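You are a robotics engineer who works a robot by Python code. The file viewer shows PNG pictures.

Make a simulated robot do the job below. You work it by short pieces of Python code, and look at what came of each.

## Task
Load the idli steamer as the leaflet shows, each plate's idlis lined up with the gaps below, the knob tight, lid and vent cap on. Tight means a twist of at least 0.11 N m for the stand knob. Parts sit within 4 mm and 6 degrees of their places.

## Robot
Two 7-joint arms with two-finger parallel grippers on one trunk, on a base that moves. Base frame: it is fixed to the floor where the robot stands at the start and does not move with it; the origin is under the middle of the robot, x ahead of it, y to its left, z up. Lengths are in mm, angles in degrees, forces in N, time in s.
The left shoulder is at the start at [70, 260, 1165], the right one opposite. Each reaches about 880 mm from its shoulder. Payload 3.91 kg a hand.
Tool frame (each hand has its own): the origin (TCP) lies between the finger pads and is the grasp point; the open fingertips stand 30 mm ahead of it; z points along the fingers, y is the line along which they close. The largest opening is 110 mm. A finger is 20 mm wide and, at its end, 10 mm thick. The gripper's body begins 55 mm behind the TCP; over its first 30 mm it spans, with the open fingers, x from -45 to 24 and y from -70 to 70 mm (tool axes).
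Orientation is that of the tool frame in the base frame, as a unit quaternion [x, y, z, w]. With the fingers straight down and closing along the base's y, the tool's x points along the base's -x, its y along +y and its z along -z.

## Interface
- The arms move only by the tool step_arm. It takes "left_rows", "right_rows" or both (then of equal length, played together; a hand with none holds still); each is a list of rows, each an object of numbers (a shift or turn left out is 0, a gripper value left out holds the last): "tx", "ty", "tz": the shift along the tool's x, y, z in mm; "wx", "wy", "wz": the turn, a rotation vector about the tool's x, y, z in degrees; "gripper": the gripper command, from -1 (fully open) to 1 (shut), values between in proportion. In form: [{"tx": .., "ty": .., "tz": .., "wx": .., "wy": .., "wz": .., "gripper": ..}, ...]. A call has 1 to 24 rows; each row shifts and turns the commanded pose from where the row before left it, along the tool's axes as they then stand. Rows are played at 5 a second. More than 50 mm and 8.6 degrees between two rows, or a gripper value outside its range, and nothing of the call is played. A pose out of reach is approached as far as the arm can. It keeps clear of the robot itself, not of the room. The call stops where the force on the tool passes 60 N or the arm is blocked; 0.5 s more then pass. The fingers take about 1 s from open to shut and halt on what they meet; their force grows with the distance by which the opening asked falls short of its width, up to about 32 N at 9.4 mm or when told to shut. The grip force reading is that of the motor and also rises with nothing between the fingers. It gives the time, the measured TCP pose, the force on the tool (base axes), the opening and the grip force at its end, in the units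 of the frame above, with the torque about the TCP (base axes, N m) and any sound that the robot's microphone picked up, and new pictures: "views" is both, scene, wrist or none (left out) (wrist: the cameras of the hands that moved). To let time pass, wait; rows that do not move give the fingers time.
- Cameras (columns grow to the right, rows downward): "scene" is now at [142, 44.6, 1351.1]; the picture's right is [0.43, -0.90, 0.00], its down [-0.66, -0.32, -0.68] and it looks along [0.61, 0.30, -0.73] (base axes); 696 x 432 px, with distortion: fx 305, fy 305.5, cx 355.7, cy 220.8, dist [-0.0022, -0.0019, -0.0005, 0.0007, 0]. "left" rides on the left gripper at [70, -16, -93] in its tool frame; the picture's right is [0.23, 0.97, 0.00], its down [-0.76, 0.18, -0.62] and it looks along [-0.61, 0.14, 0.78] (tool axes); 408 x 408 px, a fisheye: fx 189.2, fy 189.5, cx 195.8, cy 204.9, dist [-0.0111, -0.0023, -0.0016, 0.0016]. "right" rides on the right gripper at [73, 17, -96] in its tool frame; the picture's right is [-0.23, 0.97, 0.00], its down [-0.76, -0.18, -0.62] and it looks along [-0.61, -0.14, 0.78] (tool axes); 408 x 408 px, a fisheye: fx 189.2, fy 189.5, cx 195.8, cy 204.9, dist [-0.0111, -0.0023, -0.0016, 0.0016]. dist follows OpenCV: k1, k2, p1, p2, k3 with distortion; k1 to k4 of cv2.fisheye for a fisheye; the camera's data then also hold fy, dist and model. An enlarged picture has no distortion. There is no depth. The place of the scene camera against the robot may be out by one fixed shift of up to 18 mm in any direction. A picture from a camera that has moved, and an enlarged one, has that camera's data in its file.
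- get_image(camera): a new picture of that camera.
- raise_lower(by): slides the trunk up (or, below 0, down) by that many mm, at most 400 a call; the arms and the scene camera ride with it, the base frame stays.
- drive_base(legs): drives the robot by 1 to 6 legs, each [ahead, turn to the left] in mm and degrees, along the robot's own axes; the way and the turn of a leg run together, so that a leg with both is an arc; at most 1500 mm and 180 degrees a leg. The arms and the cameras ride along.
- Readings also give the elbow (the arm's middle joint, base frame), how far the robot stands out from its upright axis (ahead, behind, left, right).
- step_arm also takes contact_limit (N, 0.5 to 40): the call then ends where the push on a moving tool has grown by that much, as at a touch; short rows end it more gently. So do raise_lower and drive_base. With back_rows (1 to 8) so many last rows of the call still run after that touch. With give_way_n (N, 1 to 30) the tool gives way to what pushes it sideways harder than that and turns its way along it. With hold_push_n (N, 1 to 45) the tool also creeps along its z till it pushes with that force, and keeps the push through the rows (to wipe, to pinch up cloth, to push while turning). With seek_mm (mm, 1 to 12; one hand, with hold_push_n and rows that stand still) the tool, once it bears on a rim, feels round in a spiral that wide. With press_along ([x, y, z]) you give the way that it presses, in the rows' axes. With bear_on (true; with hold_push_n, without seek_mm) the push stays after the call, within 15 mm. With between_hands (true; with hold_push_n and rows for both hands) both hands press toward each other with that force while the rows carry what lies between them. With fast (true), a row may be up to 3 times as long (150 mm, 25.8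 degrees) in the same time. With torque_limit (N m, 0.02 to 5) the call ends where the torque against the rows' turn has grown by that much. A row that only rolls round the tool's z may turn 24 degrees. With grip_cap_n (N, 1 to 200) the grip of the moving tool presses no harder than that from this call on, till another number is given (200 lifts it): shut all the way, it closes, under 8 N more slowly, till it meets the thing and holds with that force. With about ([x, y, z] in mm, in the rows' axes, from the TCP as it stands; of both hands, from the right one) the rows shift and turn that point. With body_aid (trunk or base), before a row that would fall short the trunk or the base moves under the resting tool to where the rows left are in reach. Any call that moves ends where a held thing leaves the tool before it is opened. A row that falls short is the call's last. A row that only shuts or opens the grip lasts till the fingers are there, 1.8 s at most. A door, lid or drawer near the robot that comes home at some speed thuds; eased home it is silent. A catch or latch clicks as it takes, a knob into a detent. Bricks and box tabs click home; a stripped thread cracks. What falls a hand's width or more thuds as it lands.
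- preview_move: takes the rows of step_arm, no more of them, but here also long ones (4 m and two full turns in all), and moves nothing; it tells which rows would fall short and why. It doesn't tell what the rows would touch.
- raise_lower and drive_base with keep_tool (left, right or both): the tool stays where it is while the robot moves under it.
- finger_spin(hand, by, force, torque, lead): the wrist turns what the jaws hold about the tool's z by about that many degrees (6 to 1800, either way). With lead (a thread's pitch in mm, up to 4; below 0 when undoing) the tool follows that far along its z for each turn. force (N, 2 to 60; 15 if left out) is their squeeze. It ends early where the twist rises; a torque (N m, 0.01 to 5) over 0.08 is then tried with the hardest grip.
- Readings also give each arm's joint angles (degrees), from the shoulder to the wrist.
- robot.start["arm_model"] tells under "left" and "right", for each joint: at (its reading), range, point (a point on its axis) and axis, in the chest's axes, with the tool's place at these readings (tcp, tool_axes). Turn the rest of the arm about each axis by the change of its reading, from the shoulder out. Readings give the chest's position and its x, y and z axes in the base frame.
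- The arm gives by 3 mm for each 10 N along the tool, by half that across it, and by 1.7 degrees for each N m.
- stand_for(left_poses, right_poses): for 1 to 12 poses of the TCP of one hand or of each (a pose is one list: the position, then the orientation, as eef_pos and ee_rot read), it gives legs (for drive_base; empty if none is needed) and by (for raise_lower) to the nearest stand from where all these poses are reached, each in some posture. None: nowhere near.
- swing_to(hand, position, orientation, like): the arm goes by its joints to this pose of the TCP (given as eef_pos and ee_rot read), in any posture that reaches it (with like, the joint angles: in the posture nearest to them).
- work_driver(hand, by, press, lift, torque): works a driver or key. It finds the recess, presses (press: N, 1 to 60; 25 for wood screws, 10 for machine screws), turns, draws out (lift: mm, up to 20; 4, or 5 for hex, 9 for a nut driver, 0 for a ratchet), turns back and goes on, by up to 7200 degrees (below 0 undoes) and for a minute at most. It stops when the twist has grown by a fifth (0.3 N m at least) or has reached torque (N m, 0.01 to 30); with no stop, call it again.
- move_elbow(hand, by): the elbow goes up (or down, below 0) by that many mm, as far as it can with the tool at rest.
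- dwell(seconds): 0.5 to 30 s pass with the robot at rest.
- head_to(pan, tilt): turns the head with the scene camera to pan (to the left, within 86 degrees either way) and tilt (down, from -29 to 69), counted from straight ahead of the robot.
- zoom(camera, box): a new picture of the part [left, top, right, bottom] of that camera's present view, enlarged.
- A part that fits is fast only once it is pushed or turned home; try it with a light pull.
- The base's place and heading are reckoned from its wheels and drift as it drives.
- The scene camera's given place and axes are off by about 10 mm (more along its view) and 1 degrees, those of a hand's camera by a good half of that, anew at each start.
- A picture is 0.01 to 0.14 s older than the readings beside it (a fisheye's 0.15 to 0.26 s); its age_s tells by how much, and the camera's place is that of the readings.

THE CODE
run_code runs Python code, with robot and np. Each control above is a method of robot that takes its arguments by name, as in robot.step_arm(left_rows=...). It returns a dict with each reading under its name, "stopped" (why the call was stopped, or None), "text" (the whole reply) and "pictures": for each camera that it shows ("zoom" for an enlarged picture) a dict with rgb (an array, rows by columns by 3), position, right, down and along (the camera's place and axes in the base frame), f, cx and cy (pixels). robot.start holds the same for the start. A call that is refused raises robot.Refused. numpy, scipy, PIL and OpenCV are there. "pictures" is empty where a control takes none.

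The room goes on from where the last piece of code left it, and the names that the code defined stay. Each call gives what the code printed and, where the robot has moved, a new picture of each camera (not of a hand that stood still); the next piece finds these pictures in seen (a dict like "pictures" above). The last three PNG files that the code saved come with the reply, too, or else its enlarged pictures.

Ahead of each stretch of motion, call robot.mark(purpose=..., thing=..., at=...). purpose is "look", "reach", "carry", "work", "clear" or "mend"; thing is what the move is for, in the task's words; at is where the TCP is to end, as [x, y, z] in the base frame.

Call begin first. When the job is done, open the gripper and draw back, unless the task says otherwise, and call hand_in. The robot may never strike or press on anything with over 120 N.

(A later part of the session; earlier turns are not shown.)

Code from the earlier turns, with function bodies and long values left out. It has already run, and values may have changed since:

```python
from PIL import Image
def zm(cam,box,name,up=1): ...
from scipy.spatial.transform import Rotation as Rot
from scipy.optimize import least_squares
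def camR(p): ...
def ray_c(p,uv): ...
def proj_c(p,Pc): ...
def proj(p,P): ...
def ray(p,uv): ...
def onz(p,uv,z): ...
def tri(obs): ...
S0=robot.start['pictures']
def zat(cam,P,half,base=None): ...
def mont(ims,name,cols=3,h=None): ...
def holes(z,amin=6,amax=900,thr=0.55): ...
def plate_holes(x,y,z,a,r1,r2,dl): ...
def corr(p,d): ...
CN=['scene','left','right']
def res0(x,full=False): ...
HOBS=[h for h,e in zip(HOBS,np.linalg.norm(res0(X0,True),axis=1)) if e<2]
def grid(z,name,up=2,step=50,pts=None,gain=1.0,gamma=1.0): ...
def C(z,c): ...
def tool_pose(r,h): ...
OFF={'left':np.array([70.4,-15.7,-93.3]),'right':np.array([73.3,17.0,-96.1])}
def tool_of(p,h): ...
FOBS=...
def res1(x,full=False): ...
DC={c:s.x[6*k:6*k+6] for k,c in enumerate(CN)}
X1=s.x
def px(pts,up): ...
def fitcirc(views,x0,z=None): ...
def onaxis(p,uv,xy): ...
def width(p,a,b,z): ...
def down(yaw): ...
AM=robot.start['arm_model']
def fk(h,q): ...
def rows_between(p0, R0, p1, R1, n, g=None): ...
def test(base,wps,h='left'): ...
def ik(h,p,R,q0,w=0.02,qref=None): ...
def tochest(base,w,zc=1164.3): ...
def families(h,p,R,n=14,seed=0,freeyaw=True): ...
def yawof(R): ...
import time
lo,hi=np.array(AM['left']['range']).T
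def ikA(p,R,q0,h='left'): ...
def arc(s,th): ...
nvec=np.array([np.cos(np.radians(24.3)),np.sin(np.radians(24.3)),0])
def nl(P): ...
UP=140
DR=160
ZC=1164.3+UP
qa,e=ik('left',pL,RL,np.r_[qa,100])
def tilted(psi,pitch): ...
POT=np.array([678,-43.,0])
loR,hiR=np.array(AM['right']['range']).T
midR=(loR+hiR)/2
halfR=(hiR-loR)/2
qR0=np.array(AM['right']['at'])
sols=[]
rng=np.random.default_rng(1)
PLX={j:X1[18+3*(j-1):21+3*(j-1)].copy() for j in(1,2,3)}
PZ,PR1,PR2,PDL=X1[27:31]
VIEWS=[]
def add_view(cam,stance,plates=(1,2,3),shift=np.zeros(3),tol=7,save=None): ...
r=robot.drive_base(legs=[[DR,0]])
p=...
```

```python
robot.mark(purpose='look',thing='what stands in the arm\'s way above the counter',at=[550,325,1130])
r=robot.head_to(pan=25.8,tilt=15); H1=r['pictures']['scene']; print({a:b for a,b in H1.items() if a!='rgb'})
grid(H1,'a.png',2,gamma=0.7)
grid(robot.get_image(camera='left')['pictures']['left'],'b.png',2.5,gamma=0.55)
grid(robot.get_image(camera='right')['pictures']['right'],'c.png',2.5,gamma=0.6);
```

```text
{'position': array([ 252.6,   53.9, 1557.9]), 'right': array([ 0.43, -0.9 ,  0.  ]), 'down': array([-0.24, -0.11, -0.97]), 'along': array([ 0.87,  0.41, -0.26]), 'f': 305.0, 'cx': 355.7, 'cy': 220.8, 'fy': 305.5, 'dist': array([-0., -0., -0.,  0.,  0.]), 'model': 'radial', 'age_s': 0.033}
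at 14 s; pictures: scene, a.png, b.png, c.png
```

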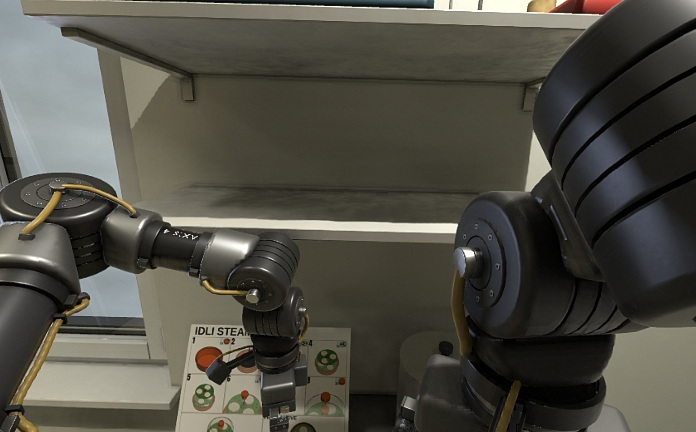

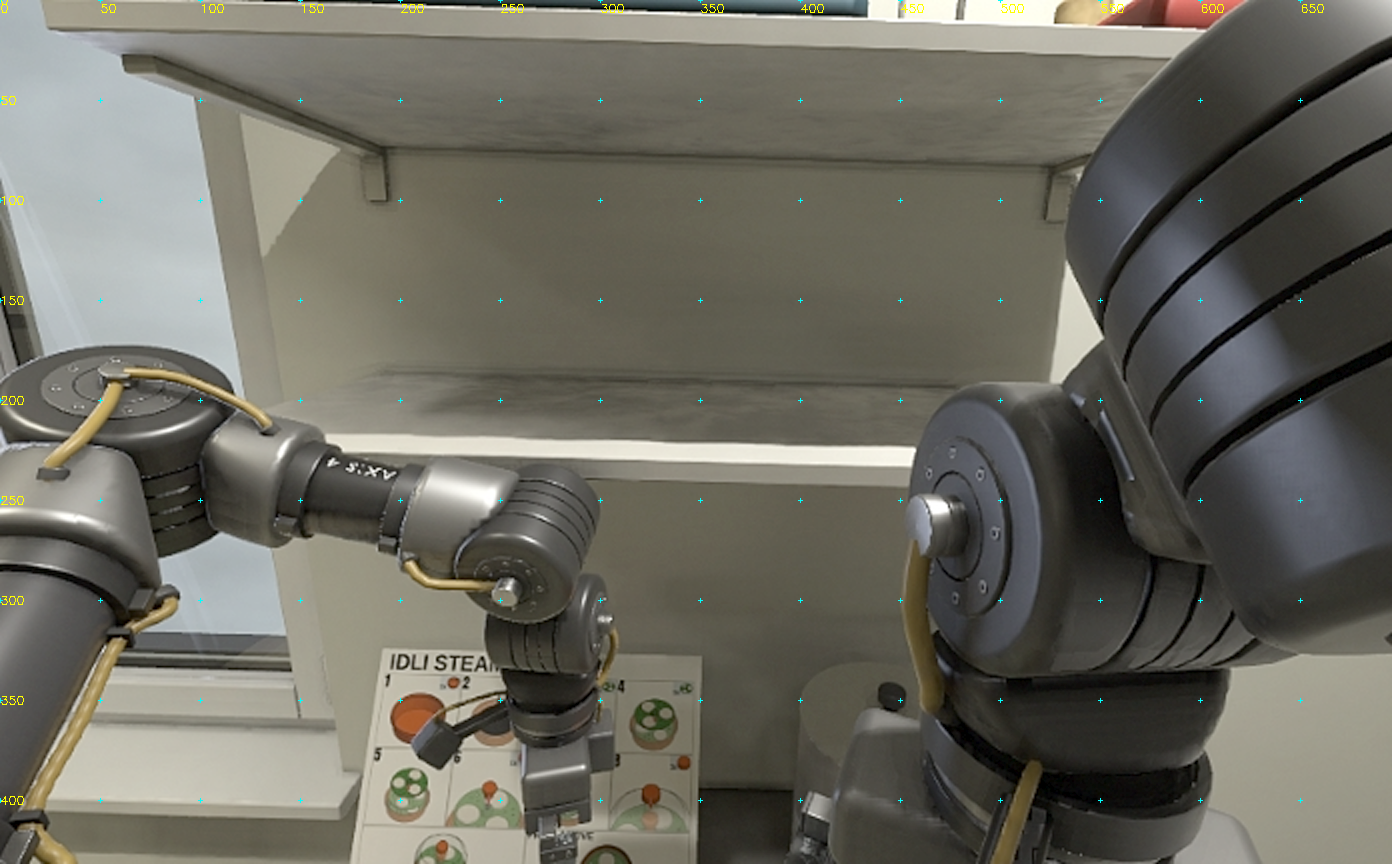

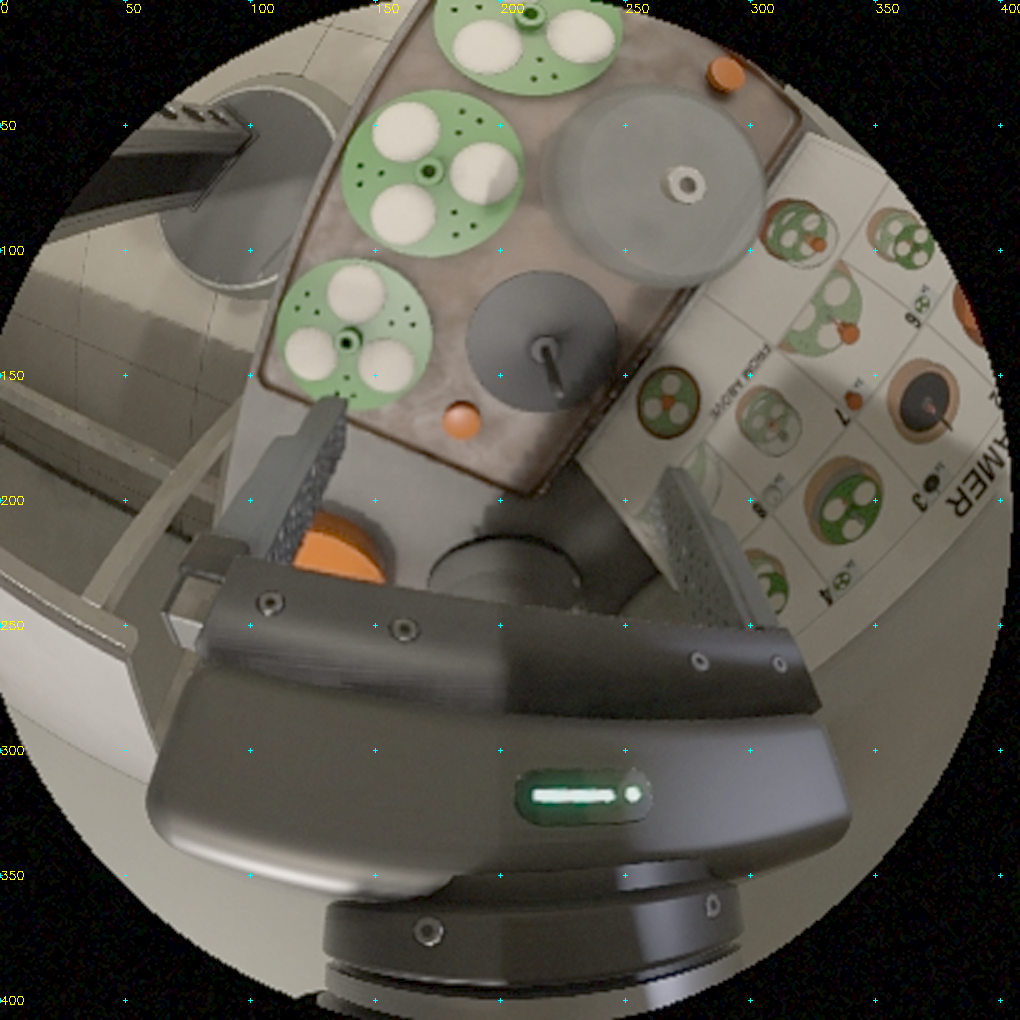

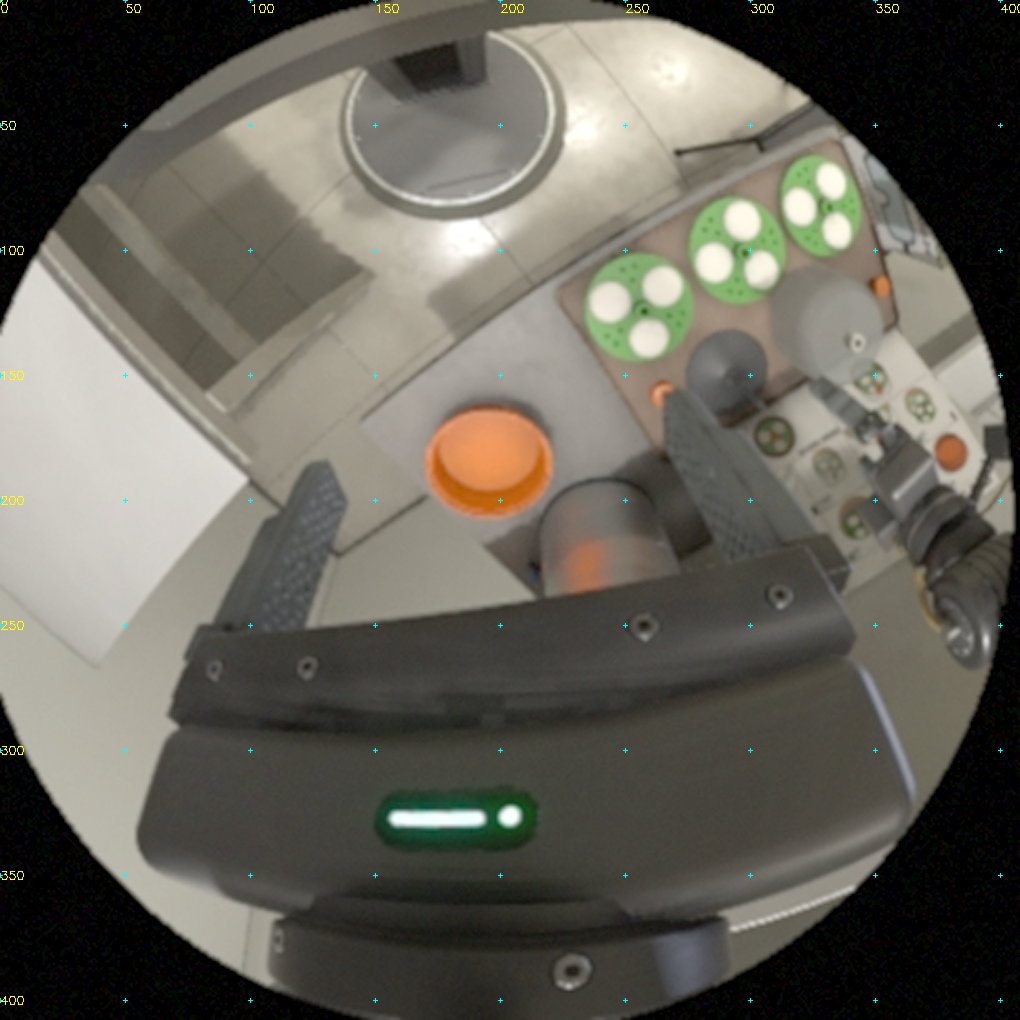

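```python
h=C(H1,'scene')
w=nl(onz(h,[(360,395),(390,396)],816)); print('wall',w); NW=w[:,0].mean()
def onn(p,uv,n):
    d=ray(p,uv); return p['position']+d*((n-p['position']@nvec)/(d@nvec))[:,None]
b=nl(onn(h,[(190,186),(300,188),(470,192)],NW)); print('shelf back top',b); zs=b[:,2].mean()
f=nl(onz(h,[(170,225),(300,229),(450,233)],zs)); print('front top',f); NS=f[:,0].mean()
print('front bottom',nl(onn(h,[(300,238),(450,243)],NS)))
print('upper shelf back bottom',nl(onn(h,[(195,74),(500,84)],NW)))
rr=C(robot.get_image(camera='right')['pictures']['right'],'right')
print('right cam line at that n',nl(onn(rr,[(293,372),(340,355.5)],NS)))
print('leaflet top',nl(tri([(h,(350,328)),(C(S0['scene'],'scene'),(374,61))])[0]))
ll=C(robot.get_image(camera='left')['pictures']['left'],'left')
X,e=tri([(rr,(99,191.5)),(ll,(52,261))]); print('board corner',X,nl(X),e)
print('urn top',nl(tri([(h,(445,345)),(C(S0['scene'],'scene'),(476,69))])[0]))
print('left wrist',nl([550,325,1320]),'elbow',nl(r['left_elbow']))
```

```text
wall [[ 998.02  -80.04  816.  ]
 [ 996.75 -170.83  816.  ]]
shelf back top [[ 997.39  362.03 1439.13]
 [ 997.39   88.26 1441.44]
 [ 997.39 -335.92 1442.65]]
front top [[ 648.06  206.57 1441.07]
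 [ 645.16   26.3  1441.07]
 [ 644.35 -180.21 1441.07]]
front bottom [[ 645.85   26.7  1427.84]
 [ 645.85 -182.26 1426.09]]
upper shelf back bottom [[ 997.39  321.94 1695.52]
 [ 997.39 -373.81 1692.75]]
right cam line at that n [[ 645.85 -167.18 1434.28]
 [ 645.85  -92.58 1433.8 ]]
leaflet top [[ 957.34  -45.72 1074.45]]
board corner [ 551.18 -327.13  960.06] [[ 367.73 -524.97  960.06]] [6.3239940782466855, 6.323994078246679]
urn top [[ 860.16 -270.17 1101.04]]
left wrist [[ 635.01   69.87 1320.  ]] elbow [[ 579.93  289.06 1460.  ]]
at 14 s; pictures: none, as the robot has not moved
```

```python
r0=C(S0['right'],'right'); r1=C(VIEWS[5]['pic'],'right'); print(VIEWS[5]['cam'])
X,e=tri([(r0,(40,291)),(rr,(39.3,266))]); print('far corner',X,nl(X),e)
sc1=C(VIEWS[7]['pic'],'scene'); print(VIEWS[7]['cam'])
X,e=tri([(rr,(99,191.5)),(ll,(52,261)),(C(S0['scene'],'scene'),(682,277)),(sc1,(637,386))]); print('near corner',X,nl(X),e)
def shelf_clear(pts_w,tcp):
    # pts_w: joint points in world; distance of capsules to the lower shelf
    segs=[(pts_w[2],pts_w[3],58),(pts_w[3],pts_w[3],72),(pts_w[3],pts_w[4],48),(pts_w[4],pts_w[5],55)]
    m=1e9
    for a,b,rad in segs:
        P=nl(a+np.linspace(0,1,12)[:,None]*(b-a))
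        d=np.sqrt(np.maximum(0,646-P[:,0])**2+np.maximum(0,np.maximum(1424-P[:,2],P[:,2]-1442))**2+np.maximum(0,P[:,1]-400)**2)
        m=min(m,d.min()-rad)
    return m
def world_pts(h,q,base,zc):
    t,Rq,pts=fk(h,q); Rb=Rot.from_euler('z',base[2],degrees=True); o=np.array([base[0],base[1],zc])
    return Rb.apply(t)+o,Rb.apply(pts)+o
t,pw=world_pts('left',r['left_joint angles'],(89,0,0),1306.3); print('now',shelf_clear(pw,t),pw)
def scan(base,zc,w):
    p,R=tochest(base,w,zc); q,e=ikA(p,R,np.array([105,35,-115,110,-62,10.])); out=[]
    if e>1: return 'no %.0f'%e
    for j5 in(-82,-74,-66,-58):
        def f(x):
            qq=np.r_[x[:4],j5,x[4],0]; t,Rq,_=fk('left',qq); return np.r_[t-p,(Rq[:,2]-R.as_matrix()[:,2])*170]
        idx=[0,1,2,3,5]; s=least_squares(f,np.clip(q[idx],lo[idx]+.1,hi[idx]-.1),bounds=(lo[idx],hi[idx]),max_nfev=30)
        if np.linalg.norm(s.fun)<1:
            qq=np.r_[s.x[:4],j5,s.x[4],0]; t,pw=world_pts('left',qq,base,zc)
            out.append('j5 %d: ez %d clr %d m %d j4 %d'%(j5,pw[3][2],shelf_clear(pw,t),np.minimum(qq-lo,hi-qq)[:4].min(),qq[3]))
    return ' | '.join(out)
T2={'lid over':(678,-43,1095,0),'pot lo':(678,-43,880,0),'stand up':(620,326,1010,0),'lid up':(541,477,1010,0),'cap':(634,220,850,0),'p3':(504,197,868,0),'p2':(438,345,868,0),'p1':(371,491,868,0),'knob':(486,602,865,0)}
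for b,zc in[((89,0,0),1230),((130,0,0),1265),((160,0,0),1306),((89,0,-10),1280)]:
    print(b,zc)
    for n,w in T2.items(): print('  ',n,scan(b,zc,w))
```

```text
right
far corner [  925.56 -1137.68   981.67] [[  375.39 -1417.76   981.67]] [1.1088142803592203, 1.1088142803593208]
scene
near corner [ 548.67 -300.04  984.68] [[ 376.59 -499.24  984.68]] [9.545600782716933, 17.362014288910174, 22.095120324400433, 12.194849056308733]
now -9.417241573625112 [[ 158.9   187.5  1306.4 ]
 [ 158.91  259.9  1306.43]
 [ 225.23  339.21 1353.33]
 [ 404.66  505.97 1458.78]
 [ 528.09  318.02 1393.44]
 [ 549.62  325.9  1319.41]
 [ 549.45  325.97 1264.41]]
(89, 0, 0) 1230
   lid over j5 -82: ez 1352 clr 66 m 4 j4 45 | j5 -74: ez 1366 clr 73 m 5 j4 51 | j5 -66: ez 1379 clr 77 m 5 j4 55 | j5 -58: ez 1390 clr 79 m 5 j4 58
   pot lo j5 -82: ez 1180 clr 209 m 4 j4 29 | j5 -74: ez 1199 clr 189 m 5 j4 39 | j5 -66: ez 1216 clr 173 m 5 j4 45 | j5 -58: ez 1232 clr 161 m 4 j4 49
   stand up j5 -82: ez 1302 clr 53 m 40 j4 99 | j5 -74: ez 1330 clr 29 m 29 j4 100 | j5 -66: ez 1355 clr 8 m 19 j4 101 | j5 -58: ez 1379 clr -4 m 10 j4 102
   lid up j5 -82: ez 1303 clr 84 m 27 j4 106 | j5 -74: ez 1331 clr 65 m 12 j4 107 | j5 -66: ez 1358 clr 51 m 0 j4 108
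   cap j5 -82: ez 1153 clr 199 m 50 j4 85 | j5 -74: ez 1183 clr 168 m 44 j4 87 | j5 -66: ez 1212 clr 140 m 33 j4 88 | j5 -58: ez 1238 clr 114 m 23 j4 90
   p3 j5 -82: ez 1172 clr 180 m 24 j4 119 | j5 -74: ez 1202 clr 149 m 23 j4 120 | j5 -66: ez 1232 clr 119 m 23 j4 120 | j5 -58: ez 1260 clr 91 m 21 j4 121
   p2 j5 -82: ez 1172 clr 189 m 11 j4 132 | j5 -74: ez 1202 clr 158 m 11 j4 132 | j5 -66: ez 1231 clr 128 m 11 j4 132 | j5 -58: ez 1258 clr 100 m 11 j4 132
   p1 j5 -82: ez 1172 clr 249 m 15 j4 128 | j5 -74: ez 1202 clr 241 m 15 j4 128 | j5 -66: ez 1231 clr 211 m 0 j4 128 | j5 -58: ez 1259 clr 180 m 15 j4 128
   knob j5 -82: ez 1168 clr 231 m 55 j4 88 | j5 -74: ez 1198 clr 205 m 54 j4 89 | j5 -66: ez 1226 clr 177 m 27 j4 91 | j5 -58: ez 1252 clr 149 m 4 j4 92
(130, 0, 0) 1265
   lid over j5 -82: ez 1373 clr 21 m 12 j4 65 | j5 -74: ez 1392 clr 19 m 11 j4 68 | j5 -66: ez 1409 clr 23 m 11 j4 71 | j5 -58: ez 1424 clr 31 m 10 j4 73
   pot lo j5 -82: ez 1183 clr 181 m 11 j4 48 | j5 -74: ez 1209 clr 154 m 10 j4 53 | j5 -66: ez 1232 clr 133 m 9 j4 57 | j5 -58: ez 1252 clr 117 m 7 j4 61
   stand up j5 -82: ez 1307 clr 44 m 34 j4 109 | j5 -74: ez 1336 clr 15 m 32 j4 110 | j5 -66: ez 1365 clr -12 m 21 j4 111 | j5 -58: ez 1391 clr -37 m 11 j4 111
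   lid up j5 -82: ez 1307 clr 69 m 28 j4 115 | j5 -74: ez 1337 clr 45 m 13 j4 115 | j5 -66: ez 1366 clr 25 m 0 j4 116
   cap j5 -82: ez 1154 clr 197 m 51 j4 92 | j5 -74: ez 1184 clr 167 m 46 j4 94 | j5 -66: ez 1214 clr 137 m 35 j4 95 | j5 -58: ez 1242 clr 109 m 25 j4 96
   p3 j5 -82: ez 1171 clr 180 m 19 j4 124 | j5 -74: ez 1201 clr 150 m 19 j4 124 | j5 -66: ez 1230 clr 121 m 19 j4 124 | j5 -58: ez 1258 clr 93 m 18 j4 125
   p2 j5 -82: ez 1170 clr 186 m 8 j4 135 | j5 -74: ez 1198 clr 156 m 8 j4 135 | j5 -66: ez 1225 clr 128 m 8 j4 135 | j5 -58: ez 1250 clr 102 m 8 j4 135
   p1 j5 -82: ez 1171 clr 250 m 15 j4 128 | j5 -74: ez 1200 clr 245 m 14 j4 129 | j5 -66: ez 1229 clr 214 m 14 j4 129 | j5 -58: ez 1255 clr 182 m 14 j4 129
   knob j5 -82: ez 1169 clr 231 m 52 j4 91 | j5 -74: ez 1199 clr 203 m 50 j4 93 | j5 -66: ez 1229 clr 173 m 49 j4 94 | j5 -58: ez 1256 clr 142 m 18 j4 95
(160, 0, 0) 1306
   lid over j5 -82: ez 1382 clr -19 m 15 j4 75 | j5 -74: ez 1406 clr -28 m 14 j4 77 | j5 -66: ez 1427 clr -22 m 13 j4 80 | j5 -58: ez 1445 clr -11 m 12 j4 81
   pot lo j5 -82: ez 1184 clr 173 m 12 j4 53 | j5 -74: ez 1213 clr 143 m 12 j4 58 | j5 -66: ez 1239 clr 117 m 10 j4 61 | j5 -58: ez 1262 clr 97 m 9 j4 64
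   stand up j5 -82: ez 1310 clr 41 m 28 j4 115 | j5 -74: ez 1341 clr 10 m 28 j4 115 | j5 -66: ez 1371 clr -19 m 23 j4 116 | j5 -58: ez 1398 clr -46 m 13 j4 116
   lid up j5 -82: ez 1311 clr 59 m 24 j4 119 | j5 -74: ez 1342 clr 31 m 20 j4 119 | j5 -66: ez 1371 clr 6 m 3 j4 120
   cap j5 -82: ez 1153 clr 182 m 49 j4 94 | j5 -74: ez 1183 clr 159 m 48 j4 95 | j5 -66: ez 1214 clr 135 m 38 j4 96 | j5 -58: ez 1242 clr 109 m 27 j4 97
   p3 j5 -82: ez 1169 clr 169 m 20 j4 123 | j5 -74: ez 1197 clr 147 m 19 j4 124 | j5 -66: ez 1225 clr 125 m 19 j4 124 | j5 -58: ez 1251 clr 100 m 19 j4 124
   p2 j5 -82: ez 1166 clr 191 m 10 j4 133 | j5 -74: ez 1191 clr 162 m 10 j4 133 | j5 -66: ez 1216 clr 136 m 10 j4 133 | j5 -58: ez 1240 clr 111 m 10 j4 133
   p1 j5 -82: ez 1168 clr 253 m 18 j4 125 | j5 -74: ez 1196 clr 253 m 17 j4 126 | j5 -66: ez 1224 clr 227 m 17 j4 126 | j5 -58: ez 1250 clr 194 m 17 j4 126
   knob j5 -82: ez 1168 clr 233 m 53 j4 90 | j5 -74: ez 1199 clr 203 m 51 j4 92 | j5 -66: ez 1229 clr 172 m 50 j4 93 | j5 -58: ez 1257 clr 140 m 48 j4 95
(89, 0, -10) 1280
   lid over j5 -82: ez 1377 clr 8 m 25 j4 70 | j5 -74: ez 1398 clr 5 m 24 j4 72 | j5 -66: ez 1417 clr 11 m 23 j4 75 | j5 -58: ez 1433 clr 21 m 19 j4 77
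   pot lo j5 -82: ez 1183 clr 178 m 23 j4 52 | j5 -74: ez 1211 clr 151 m 23 j4 56 | j5 -66: ez 1236 clr 128 m 22 j4 60 | j5 -58: ez 1257 clr 110 m 20 j4 63
   stand up j5 -82: ez 1308 clr 43 m 34 j4 109 | j5 -74: ez 1338 clr 13 m 28 j4 109 | j5 -66: ez 1366 clr -14 m 15 j4 110 | j5 -58: ez 1393 clr -39 m 4 j4 111
   lid up j5 -82: ez 1308 clr 73 m 14 j4 112
   cap j5 -82: ez 1153 clr 197 m 52 j4 91 | j5 -74: ez 1184 clr 167 m 50 j4 93 | j5 -66: ez 1214 clr 137 m 39 j4 94 | j5 -58: ez 1242 clr 109 m 27 j4 95
   p3 j5 -82: ez 1171 clr 180 m 20 j4 123 | j5 -74: ez 1200 clr 151 m 20 j4 123 | j5 -66: ez 1229 clr 122 m 19 j4 124 | j5 -58: ez 1256 clr 95 m 19 j4 124
   p2 j5 -82: ez 1169 clr 193 m 11 j4 132 | j5 -74: ez 1197 clr 162 m 11 j4 132 | j5 -66: ez 1224 clr 132 m 11 j4 132 | j5 -58: ez 1249 clr 105 m 11 j4 132
   p1 j5 -82: ez 1171 clr 251 m 14 j4 124 | j5 -74: ez 1200 clr 250 m 6 j4 124 | j5 -66: ez 1228 clr 226 m 5 j4 125 | j5 -58: ez 1255 clr 194 m 15 j4 125
   knob j5 -82: ez 1169 clr 232 m 45 j4 86 | j5 -74: ez 1199 clr 204 m 40 j4 88 | j5 -66: ez 1229 clr 174 m 35 j4 90 | j5 -58: ez 1256 clr 144 m 24 j4 91
at 14 s; pictures: none, as the robot has not moved
```

```python
last=r
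def test2(dth,dz,wps,dx=0):
    c=np.array([89.,0,0]); Rb=Rot.from_euler('z',dth,degrees=True)
    p=np.array(last['left_eef_pos']); R=Rot.from_quat(last['left_ee_rot']); rows=[]
    for w in wps:
        p1=Rb.inv().apply(np.array(w[:3])-c-[dx,0,0])+c-[0,0,dz]; R1=Rb.inv()*down(w[3])
        rows+=rows_between(p,R,p1,R1,1); p,R=p1,R1
    return robot.preview_move(left_rows=rows)['text']
w1=[(620,326,990,-60),(620,326,940,-60),(620,326,1000,-60),(678,-43,1000,-60),(678,-43,880,-60),(678,-43,1000,-60),(504,197,950,-75),(504,197,868,-75),(504,197,990,-75),(678,-43,1010,-60),(438,345,990,-95),(438,345,868,-95),(438,345,990,-95),(678,-43,1010,-60),(678,-43,910,-60)]
w2=[(371,491,950,-50),(371,491,868,-50),(371,491,990,-50),(678,-43,1010,-60),(486,602,1000,-60),(486,602,860,-60),(486,602,1000,-60),(678,-43,1010,-60),(678,-43,960,-60),(678,-43,960,-230)]
w3=[(541,477,990,-60),(541,477,945,-60),(520,440,1030,-60),(600,150,1095,-60),(678,-43,1095,-60),(678,-43,985,-60),(678,-43,1030,-60),(634,220,1000,-60),(634,220,850,-60),(634,220,1030,-60),(678,-43,1030,-60)]
for dth,dz in[(0,-76),(0,-50),(-6,-66),(-10,-66)]:
    print(dth,dz)
    for w in(w1,w2,w3): print('   ',test2(dth,dz,w))
for b,zc in[((89,0,-6),1240)]:
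    for n,w in T2.items(): print('  ',n,scan(b,zc,w))
```

```text
0 -76
    every row is in reach
    left hand would fall short: row 1, 3, 4, 5, 8, 9, 10 (row 1: joint 3, 5 at its end (1 is at the shoulder); short by 13.0 mm and 0.0 degrees; another posture of the arm reaches the last pose; with body_aid the robot looks for a place from which the rows are in reach)
    every row is in reach
0 -50
    every row is in reach
    left hand would fall short: row 3 (row 3: joint 5 at its end (1 is at the shoulder); short by 31.0 mm and 0.0 degrees; another posture of the arm reaches the last pose; with body_aid the robot looks for a place from which the rows are in reach)
    every row is in reach
-6 -66
    left hand would fall short: row 11, 13 (row 11: joint 3, 4 at its end (1 is at the shoulder); short by 34.0 mm and 3.0 degrees; another posture of the arm reaches the last pose; with body_aid the robot looks for a place from which the rows are in reach)
    left hand would fall short: row 1, 2, 3, 4, 5, 6, 7, 8, 9, 10 (row 1: joint 3, 5 at its end (1 is at the shoulder); short by 82.0 mm and 2.0 degrees; another posture of the arm reaches the last pose; with body_aid the robot looks for a place from which the rows are in reach)
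    every row is in reach
-10 -66
    left hand would fall short: row 11, 12, 13, 14 (row 11: joint 3, 4 at its end (1 is at the shoulder); short by 79.0 mm and 7.0 degrees; another posture of the arm reaches the last pose; with body_aid the robot looks for a place from which the rows are in reach)
    left hand would fall short: row 1, 2, 3, 4, 5, 6, 7, 8 (row 1: joint 3, 5 at its end (1 is at the shoulder); short by 125.0 mm and 4.0 degrees; another posture of the arm reaches the last pose; with body_aid the robot looks for a place from which the rows are in reach)
    left hand would fall short: row 3 (row 3: joint 3, 5 at its end (1 is at the shoulder); short by 18.0 mm and 0.0 degrees; another posture of the arm reaches the last pose; with body_aid the robot looks for a place from which the rows are in reach)
   lid over j5 -82: ez 1366 clr 45 m 17 j4 61 | j5 -74: ez 1384 clr 44 m 16 j4 64 | j5 -66: ez 1399 clr 48 m 16 j4 67 | j5 -58: ez 1412 clr 55 m 15 j4 70
   pot lo j5 -82: ez 1181 clr 185 m 17 j4 49 | j5 -74: ez 1206 clr 161 m 17 j4 54 | j5 -66: ez 1228 clr 142 m 16 j4 58 | j5 -58: ez 1247 clr 127 m 14 j4 61
   stand up j5 -82: ez 1304 clr 48 m 37 j4 106 | j5 -74: ez 1333 clr 21 m 26 j4 107 | j5 -66: ez 1360 clr -2 m 15 j4 108 | j5 -58: ez 1385 clr -21 m 5 j4 108
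   lid up j5 -82: ez 1304 clr 80 m 15 j4 111
   cap j5 -82: ez 1154 clr 198 m 51 j4 92 | j5 -74: ez 1184 clr 167 m 45 j4 93 | j5 -66: ez 1213 clr 138 m 34 j4 95 | j5 -58: ez 1240 clr 111 m 23 j4 96
   p3 j5 -82: ez 1172 clr 179 m 19 j4 124 | j5 -74: ez 1202 clr 149 m 18 j4 125 | j5 -66: ez 1232 clr 119 m 18 j4 125 | j5 -58: ez 1259 clr 92 m 18 j4 125
   p2 j5 -82: ez 1171 clr 188 m 7 j4 136 | j5 -74: ez 1201 clr 157 m 8 j4 135 | j5 -66: ez 1229 clr 127 m 8 j4 135 | j5 -58: ez 1255 clr 99 m 8 j4 135
   p1 j5 -82: ez 1172 clr 249 m 14 j4 129 | j5 -74: ez 1202 clr 246 m 10 j4 129 | j5 -66: ez 1231 clr 216 m 14 j4 129 | j5 -58: ez 1258 clr 185 m 14 j4 129
   knob j5 -82: ez 1168 clr 231 m 53 j4 90 | j5 -74: ez 1198 clr 205 m 52 j4 91 | j5 -66: ez 1227 clr 175 m 32 j4 93 | j5 -58: ez 1254 clr 147 m 16 j4 94
at 14 s; pictures: scene
```

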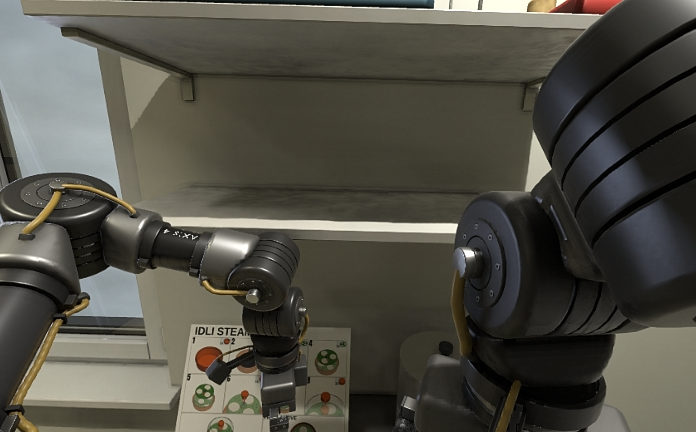

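```python
BX=89; ZC=1256
def table_clear(pw,t):
    segs=[(pw[2],pw[3],58),(pw[3],pw[3],72),(pw[3],pw[4],48),(pw[4],pw[5],55),(pw[5],t,70)]
    m=1e9
    for a,b,rad in segs:
        P=nl(a+np.linspace(0,1,6)[:,None]*(b-a))
        d=np.sqrt(np.maximum(0,P[:,0]-380)**2+np.maximum(0,P[:,1]+500)**2+np.maximum(0,P[:,2]-985)**2)
        m=min(m,d.min()-rad)
    return m
qR0=np.array(last['right_joint angles']); sols=[]
for az,zcam in((35,935),(50,935),(65,940),(80,945)):
  cam=POT-290*np.array([np.cos(np.radians(az)),np.sin(np.radians(az)),0])+[0,0,zcam]
  def f(q):
    t,Rq,pts=fk('right',q); t=t+[BX,0,ZC]; c=t+Rq@OFF['right']; d=POT+[0,0,930]-c; d=Rq.T@d/np.linalg.norm(d)
    return np.r_[(c-cam),(d-np.array([-0.36,-0.1,0.927]))*100,((q-midR)/halfR)**5*4,(q-qR0)*0.02,max(0,920-t[2]),max(0,75-table_clear(pts+[BX,0,ZC],t))*0.5]
  got=[]
  for i in range(6):
    q0=qR0 if i==0 else rng.uniform(loR,hiR)
    s=least_squares(f,q0,bounds=(loR,hiR),max_nfev=60)
    if s.cost<60 and not any(np.abs(s.x-g).max()<10 for g in got):
        got.append(s.x); t,Rq,pts=fk('right',s.x); o=np.array([BX,0,ZC])
        path=[ (lambda a:(table_clear(a[2]+o,a[0]+o),(a[0]+o)[2],(a[0]+o)[1]))(fk('right',qR0+(s.x-qR0)*u)) for u in np.linspace(0,1,9)]
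        print(len(sols),az,round(s.cost,1),s.x.round(0),'tcp',(t+o).round(0),'z',Rq[:,2],'x',Rq[:,0],'elbow',(pts[3]+o).round(0),'wrist',(pts[5]+o).round(0),'clr',round(path[-1][0]),'path min',np.min(path,axis=0).round(0),'max y',np.max(path,axis=0)[2].round(0)); sols.append(s.x)
```

```text
0 35 33.9 [  93.    7. -147.  138.  -77. -105. -172.] tcp [ 534. -136.  966.] z [ 0.77  0.5  -0.4 ] x [-0.12 -0.5  -0.86] elbow [ 537. -291. 1248.] wrist [ 387. -230. 1041.] clr 72 path min [  72.  966. -136.] max y 26.0
1 35 8.2 [ -14.   16.  -42.  118.   31.   -2. -124.] tcp [ 518. -117.  920.] z [0.97 0.24 0.09] x [ 0.16 -0.84  0.53] elbow [  94. -345.  892.] wrist [ 335. -162.  902.] clr 75 path min [ -20.  920. -117.] max y 150.0
2 50 38.3 [-16.  13. -13. 123. -10. -14. -93.] tcp [ 544. -152.  931.] z [ 0.9   0.43 -0.03] x [ 0.43 -0.87  0.25] elbow [  84. -340.  892.] wrist [ 372. -235.  936.] clr 63 path min [ -15.  931. -152.] max y 137.0
at 14 s; pictures: none, as the robot has not moved
```

```python
for az,zcam,psi,pitch in[(30,1080,15,20),(35,1060,20,25),(40,1060,25,25),(30,1030,15,35),(35,1010,20,35),(25,1000,10,40),(40,1100,25,15)]:
    R=tilted(psi,pitch); cam=POT-285*np.array([np.cos(np.radians(az)),np.sin(np.radians(az)),0])+[0,0,zcam]
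    p=cam-R.apply(OFF['right'])
    rr_=robot.preview_move(right_rows=rows_between(np.array(last['right_eef_pos']),Rot.from_quat(last['right_ee_rot']),p+[0,0,50],R,10))
    q,e=ik('right',p-[BX,0,ZC],R,qR0); t,Rq,pts=fk('right',q); o=np.array([BX,0,ZC])
    d=[R.inv().apply(POT+[0,0,z]-cam) for z in(860,1000)]
    print(az,zcam,psi,pitch,p.round(0),rr_['text'][:110],'\n    ',q.round(0),round(e,1),(pts[3]+o).round(0),round(table_clear(pts+o,t+o)),[np.degrees(np.arctan2(-x[:2],x[2])).round(0) for x in d])
```

```text
30 1080 15 20 [ 534. -176. 1015.] right hand would fall short: row 10 (row 10: joint 7 at its end (1 is at the shoulder); short by 31.0 mm and 2 
     [ 100.   27. -100.  138.  -84.  -20. -172.] 10.4 [ 506. -405. 1310.] 61 [array([ 31., -14.]), array([ 54., -24.])]
35 1060 20 25 [ 551. -186. 1004.] right hand would fall short: row 9, 10 (row 9: joint 5, 7 at its end (1 is at the shoulder); short by 36.0 mm  
     [  99.   27. -105.  139.  -84.  -30. -172.] 24.1 [ 507. -403. 1304.] 51 [array([ 29., -14.]), array([ 53., -23.])]
40 1060 25 25 [ 564. -196. 1004.] right hand would fall short: row 7, 8, 9, 10 (row 7: joint 5, 7 at its end (1 is at the shoulder); short by 8. 
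     [ 101.   26. -109.  140.  -84.  -34. -172.] 41.3 [ 509. -397. 1313.] 43 [array([ 29., -14.]), array([ 53., -23.])]
30 1030 15 35 [ 547. -172.  993.] every row is in reach 
     [  94.   28. -104.  140.  -84.  -42. -172.] 0.1 [ 506. -413. 1272.] 58 [array([ 23., -14.]), array([ 49., -22.])]
35 1010 20 35 [ 559. -183.  973.] right hand would fall short: row 9, 10 (row 9: joint 5, 7 at its end (1 is at the shoulder); short by 18.0 mm  
     [  93.   27. -110.  139.  -84.  -48. -172.] 19.2 [ 510. -403. 1264.] 50 [array([ 26., -15.]), array([ 53., -24.])]
25 1000 10 40 [ 539. -160.  973.] every row is in reach 
     [ 100.   12. -125.  141.  -84.  -53. -144.] 0.0 [ 532. -312. 1305.] 70 [array([ 23., -15.]), array([ 50., -23.])]
40 1100 25 15 [ 554. -201. 1026.] right hand would fall short: row 7, 8, 9, 10 (row 7: joint 7 at its end (1 is at the shoulder); short by 28.0  
     [ 105.   25. -106.  140.  -84.  -19. -172.] 48.7 [ 503. -396. 1341.] 47 [array([ 34., -14.]), array([ 55., -24.])]
at 14 s; pictures: scene
```

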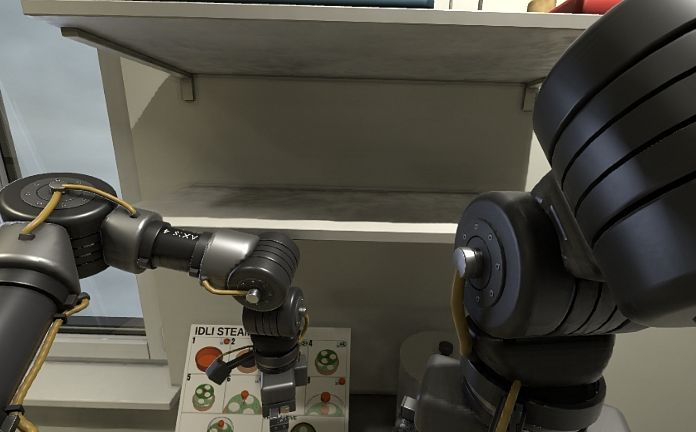

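```python
def view_pose(p,D,dv,stance_off):
    q=corr(p,D); R=camR(q); t=q['position']
    R=Rot.from_rotvec(np.radians(dv[3:])).as_matrix()@R; t=t+dv[:3]
    Rs=Rot.from_euler('z',stance_off[2],degrees=True).as_matrix(); c=np.array([89,0,0.])
    t=Rs@(t-c)+c+[stance_off[0],stance_off[1],0]; R=Rs@R
    q['position']=t; q['right'],q['down'],q['along']=R.T; return q
for V in VIEWS:
    V['d']=np.array([ray_c(z,uv)[0] for z,uv,j,k in V['obs']]).reshape(-1,3)
def bundle():
    global DC,PZ,PR1,PR2,PDL,SOFF,FING
    VV=[V for V in VIEWS if len(V['obs'])]
    for V in VV:
        if 'd' not in V: V['d']=np.array([ray_c(z,uv)[0] for z,uv,j,k in V['obs']])
    def f(x,full=False):
        D={c:x[6*k:6*k+6] for k,c in enumerate(CN)}; pl=x[18:27].reshape(3,3); z,r1,r2,dl=x[27:31]; w,dg,zt=x[31:34]; so=x[34:37]
        M=np.array([plate_holes(pl[j,0],pl[j,1],z,pl[j,2],r1,r2,dl) for j in range(3)]); r=[]; rr=[]
        for i,V in enumerate(VV):
            dv=x[37+6*i:43+6*i]; q=view_pose(V['pic'],D[V['cam']],dv,so if V['stance']>0 else np.zeros(3))
            P=M[[o[2]-1 for o in V['obs']],[o[3] for o in V['obs']]]
            e=np.cross(P-q['position'],V['d']@camR(q).T); rr.append(np.sqrt((e**2).sum(1).mean()))
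            r+=[e.ravel()/0.2,dv[:3]/0.9,dv[3:]/0.06]
        for h,p,uv,(sx,sy),g in FOBS:
            t,R=tool_of(p,h); q=corr(p,D[h]); r.append(np.cross(t+R@[sx*w,sy*(g+dg),zt]-q['position'],ray(q,uv)[0])/0.25)
        if full: return np.array(rr)
        r+=[D['scene'][:3]/0.8,D['scene'][3:]/np.array([9,9,13]),D['left'][:3]/0.4,D['left'][3:]/5,D['right'][:3]/0.4,D['right'][3:]/5,[(w-10)/1,dg/0.7,(zt-30)/0.7],so/np.array([5,5,0.5])]
        return np.concatenate(r)
    x0=np.r_[np.concatenate([DC[c] for c in CN]),np.concatenate([PLX[j] for j in(1,2,3)]),PZ,PR1,PR2,PDL,9.5,-0.5,30,0,0,0,np.zeros(6*len(VV))]
    s=least_squares(f,x0,loss='soft_l1',f_scale=2,x_scale='jac',max_nfev=25); x=s.x
    DC={c:x[6*k:6*k+6] for k,c in enumerate(CN)}
    for j in(1,2,3): PLX[j]=x[15+3*j:18+3*j].copy()
    PZ,PR1,PR2,PDL=x[27:31]; FING=x[31:34]; SOFF=x[34:37]
    sd=np.sqrt(np.diag(np.linalg.inv(s.jac.T@s.jac)))
    print(x[:18].reshape(3,6),'\n',sd[:18].reshape(3,6),'\n',x[18:27].reshape(3,3)*[1,1,57.296],x[27:37],sd[27:37]); print('rms',f(x,True))
    for i,V in enumerate(VV): V['dv']=x[37+6*i:43+6*i]; print(V['cam'],V['stance'],V['dv'])
t0=time.time(); bundle(); print(time.time()-t0)
```

```text
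[[  0.14   1.51  -1.21  -8.94  -3.05 -11.5 ]
 [ -0.1   -0.09  -0.06  -7.58  -1.79 -13.96]
 [  0.28  -0.01  -0.32  -1.56   1.12  -3.38]] 
 [[0.08 0.08 0.07 1.11 1.27 1.58]
 [0.06 0.07 0.07 0.26 0.51 1.57]
 [0.07 0.08 0.07 0.26 0.52 1.53]] 
 [[370.58 490.38 -25.64]
 [436.65 344.65 -10.64]
 [503.01 196.83 -50.62]] [832.97  40.    58.     0.14   9.62  -0.09  30.2    1.37  -0.16   0.08] [1.83 0.08 0.11 0.   0.14 0.52 0.7  0.8  0.78 0.05]
rms [0.05 0.09 0.09 0.03 0.09 0.08 0.12 0.06 0.11 0.07]
scene 0 [ 0.13  0.11 -0.22  0.   -0.   -0.02]
left 0 [ 0.5  -0.32 -0.58 -0.   -0.01 -0.02]
right 0 [ 0.86  0.42 -0.22  0.   -0.03  0.02]
scene 0 [ 0.06 -0.06 -0.04  0.   -0.   -0.  ]
left 0 [-0.69 -0.74  0.55 -0.02  0.01  0.04]
right 0 [-0.93 -0.02 -0.17 -0.    0.04  0.02]
left 0 [-0.02  0.6  -0.21  0.01 -0.   -0.05]
scene 1 [-0.23  0.02  0.32 -0.01  0.    0.02]
left 1 [ 0.46 -0.    0.17 -0.01 -0.01  0.03]
right 1 [-0.17 -0.02  0.41  0.01  0.   -0.04]
2.593900680541992
at 14 s; pictures: none, as the robot has not moved
```

```python
CMD={}
def G(opening): return float(np.clip(1-opening/55.,-1,1))
def sync(r,hands=('left','right')):
    for h in hands: CMD[h]=[np.array(r[h+'_eef_pos'],float),Rot.from_quat(r[h+'_ee_rot'])]
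def chaikin(P,rad):
    out=[P[0]]
    for a,b,c in zip(P[:-2],P[1:-1],P[2:]):
        la,lc=np.linalg.norm(a-b),np.linalg.norm(c-b)
        ra=min(rad,la*0.5); rc=min(rad,lc*0.5)
        p0=b+(a-b)/la*ra; p2=b+(c-b)/lc*rc
        out+=[(1-u)**2*p0+2*u*(1-u)*b+u*u*p2 for u in np.linspace(0,1,12)]
    return np.array(out+[P[-1]])
def plan(h,wps,R1=None,step=38,n=None,rad=50,grip=None,rspan=(0,1),start=None):
    p0,R0=start or CMD[h]; R1=R0 if R1 is None else R1
    P=chaikin([p0]+[np.array(w,float) for w in wps],rad)
    s=np.r_[0,np.cumsum(np.linalg.norm(np.diff(P,axis=0),axis=1))]; L=s[-1]
    rv=(R0.inv()*R1).as_rotvec(degrees=True); ang=np.linalg.norm(rv)
    def prof(n):
        w=np.minimum(1,np.minimum(np.arange(1,n+1),np.arange(n,0,-1))/3.0); return np.cumsum(w)/w.sum()
    if n is None:
        n=1
        while np.diff(np.r_[0,prof(n)]).max()*L>step or np.diff(np.r_[0,prof(n)]).max()*ang/(rspan[1]-rspan[0])>7.8: n+=1
    rows=[]; p,R=p0,R0
    for u in prof(n):
        pn=np.array([np.interp(u*L,s,P[:,k]) for k in range(3)]) if L>1e-9 else p0
        Rn=R0*Rot.from_rotvec(rv*np.clip((u-rspan[0])/(rspan[1]-rspan[0]),0,1),degrees=True)
        d=R.inv().apply(pn-p); w=(R.inv()*Rn).as_rotvec(degrees=True)
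        row=dict(zip(('tx','ty','tz','wx','wy','wz'),[round(float(a),4) for a in np.r_[d,w]]))
        if grip is not None: row['gripper']=grip
        rows.append(row); p,R=pn,Rn
    return rows
def advance(h,rows):
    p,R=CMD[h]
    for w in rows:
        p=p+R.apply([w.get(k,0) for k in('tx','ty','tz')]); R=R*Rot.from_rotvec([w.get(k,0) for k in('wx','wy','wz')],degrees=True)
    CMD[h]=[p,R]
def show(r,h='left'):
    extra=[l for l in r['text'].split('\n') if not any(l.startswith(k) for k in('clock','left_','right_','trunk','robot x','stands','chest','head','stops so'))]
    R=Rot.from_quat(r[h+'_ee_rot']).as_matrix()
    print('t',r['clock'],h,r[h+'_eef_pos'],'cmd',CMD[h][0],'yaw %.1f'%yawof(R),'z',R[:,2].round(3).tolist(),'F',r[h+'_wrist_force'],'T',r[h+'_ft_torque'],'gap',r[h+'_finger_gap'],'gf',r[h+'_grip_force'],'\n   q',r[h+'_joint angles'],'elbow',r[h+'_elbow'],'chest z',r['chest position'][2],extra)
def go(left=None,right=None,**kw):
    global last
    a={}
    if left is not None: a['left_rows']=left
    if right is not None: a['right_rows']=right
    r=robot.step_arm(**a,**kw); last=r
    for h,rows in(('left',left),('right',right)):
        if rows is None: continue
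        if r['stopped'] or any(k in kw for k in('hold_push_n','give_way_n')): sync(r,(h,))
        else: advance(h,rows)
        show(r,h)
    return r
def check(h,rows): 
    t=robot.preview_move(**{h+'_rows':rows})['text']
    if 'every row' not in t: raise RuntimeError(t)
robot.mark(purpose='reach',thing='stand',at=[619,326,985])
r=robot.raise_lower(by=-50); r=robot.head_to(pan=25.8,tilt=47.2); last=r; sync(r); show(r); show(r,'right')
RP=tilted(10,40); PP=np.array([537,-161,975.])
L=plan('left',[(585,326,1040),(618.5,325.5,985)],down(-60),n=13,grip=G(36)); Rr=plan('right',[(450,-120,1170),PP],RP,n=13,rad=120,grip=G(1))
print(max(np.linalg.norm([w['tx'],w['ty'],w['tz']]) for w in Rr)); check('left',L); check('right',Rr)
r=go(L,Rr)
```

```text
t 16.3 left [550.5, 324.3, 1079.3] cmd [ 550.5  324.3 1079.3] yaw -50.4 z [-0.002, 0.001, -1.0] F [0.7, 0.2, -0.3] T [0.01, 0.01, 0.0] gap 110.2 gf 0.1 
   q [125.4, 44.3, -125.1, 119.2, -70.3, 17.2, 110.0] elbow [411.7, 505.1, 1410.6] chest z 1257.8 []
t 16.3 right [405.1, 24.3, 1269.3] cmd [ 405.1   24.3 1269.3] yaw -0.3 z [0.002, -0.002, -1.0] F [-0.7, 0.6, 0.1] T [0.01, -0.01, -0.01] gap 110.2 gf 0.0 
   q [136.0, -0.4, -82.1, 110.9, -75.9, 44.8, -149.4] elbow [414.8, -226.2, 1532.2] chest z 1257.8 []
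35.408739342145466
Traceback (most recent call last):
  File "code32", line 61, in <module>
    print(max(np.linalg.norm([w['tx'],w['ty'],w['tz']]) for w in Rr)); check('left',L); check('right',Rr)
                                                                                        ~~~~~^^^^^^^^^^^^
  File "code32", line 56, in check
    if 'every row' not in t: raise RuntimeError(t)
                             ^^^^^^^^^^^^^^^^^^^^^
RuntimeError: right hand would fall short: row 7, 8, 9, 10, 11, 12, 13 (row 7: joint 4 at its end (1 is at the shoulder); short by 7.0 mm and 1.0 degrees; another posture of the arm reaches the last pose; with body_aid the robot looks for a place from which the rows are in reach)
at 16 s; pictures: scene, right, left
```

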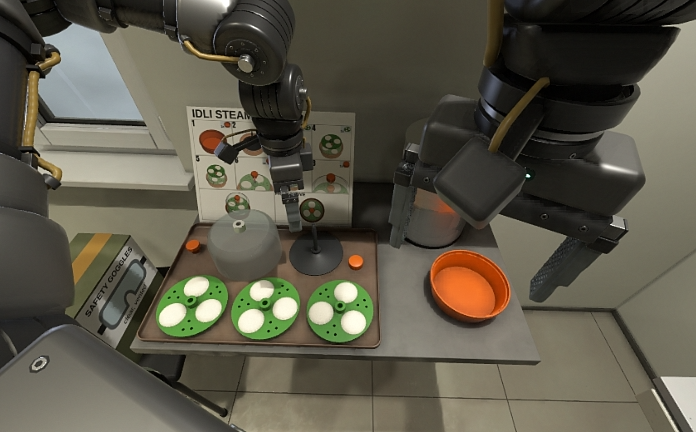

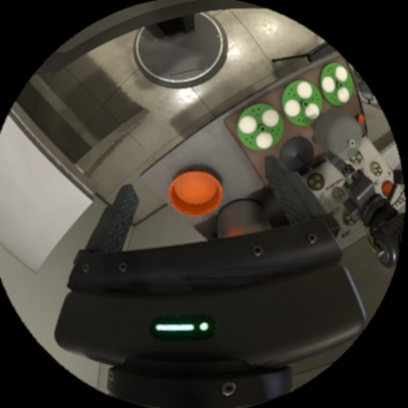

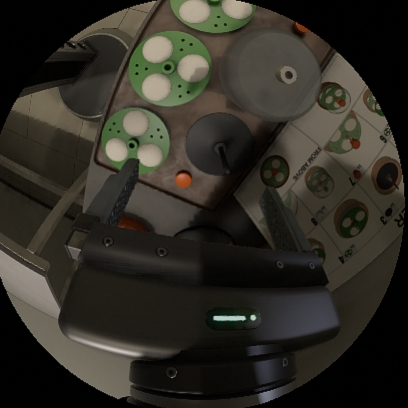

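```python
def loc(cam,base=None,plates=(1,2,3),verbose=True):
    # place of this camera in the world of the plates; returns a function that corrects any picture taken now
    n0=len(VIEWS); base=add_view(cam,1,plates); V=VIEWS[-1]
    if not V['obs']: VIEWS.pop(); print('no plates seen'); return lambda z:view_pose(z,DC[cam],np.zeros(6),SOFF)
    V['d']=np.array([ray_c(z,uv)[0] for z,uv,j,k in V['obs']])
    P=np.array([plate_holes(PLX[j][0],PLX[j][1],PZ,PLX[j][2],PR1,PR2,PDL)[k] for z,uv,j,k in V['obs']])
    def f(dv):
        q=view_pose(base,DC[cam],dv,SOFF); return np.r_[np.cross(P-q['position'],V['d']@camR(q).T).ravel()/0.15,dv[:3]/1.0,dv[3:]/0.05]
    s=least_squares(f,np.zeros(6),loss='soft_l1'); dv=s.x
    if verbose: print(cam,'dv',dv,'rms',np.sqrt(np.mean(s.fun[:-6]**2)*3)*0.15)
    return lambda z:view_pose(z,DC[cam],dv,SOFF)
Ws=loc('scene'); Wr=loc('right')
zpS=Ws(zat('scene',np.array([678,-43,848.]),42)); zpR=Wr(zat('right',np.array([678,-43,848.]),36))
robot.mark(purpose='reach',thing='stand',at=[619,326,985])
Rr=plan('right',[PP],RP,n=13,grip=G(1))
check('right',Rr)
r=go(L,Rr)
```

```text
scene 1 9 offset [-0.24 -0.16]
scene 2 9 offset [-0.59 -0.33]
scene 3 9 offset [-0.75 -0.45]
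scene dv [-0.26 -0.04  0.03 -0.01  0.    0.02] rms 0.06188430915401127
right 2 9 offset [ 0.01 -0.19]
right 3 9 offset [-0.1  -0.09]
right dv [-0.7  -0.47  0.08  0.03  0.04 -0.03] rms 0.07978955471840286
t 19.6 left [619.1, 324.1, 985.0] cmd [618.5 325.5 985. ] yaw -60.2 z [-0.001, -0.002, -1.0] F [0.2, -1.1, 0.5] T [0.01, 0.0, -0.03] gap 35.9 gf 0.1 
   q [109.2, 38.8, -125.4, 100.9, -64.6, 10.4, 89.9] elbow [463.0, 474.4, 1343.2] chest z 1259.0 ["left joints allow a turn about the tool's z of: [260.0, -80.0]", "right joints allow a turn about the tool's z of: [320.0, -30.0]"]
t 19.6 right [535.4, -159.2, 974.1] cmd [ 537. -161.  975.] yaw 9.8 z [0.632, 0.113, -0.767] F [0.1, 0.7, -0.2] T [-0.02, 0.04, -0.01] gap 0.0 gf 16.4 
   q [107.8, 4.3, -137.6, 140.7, -67.3, -55.9, -145.3] elbow [524.5, -266.5, 1352.9] chest z 1259.0 ["left joints allow a turn about the tool's z of: [260.0, -80.0]", "right joints allow a turn about the tool's z of: [320.0, -30.0]"]
at 20 s; pictures: scene, right, left, 128_zoom.png, 130_zoom.png, 132_zoom.png
```

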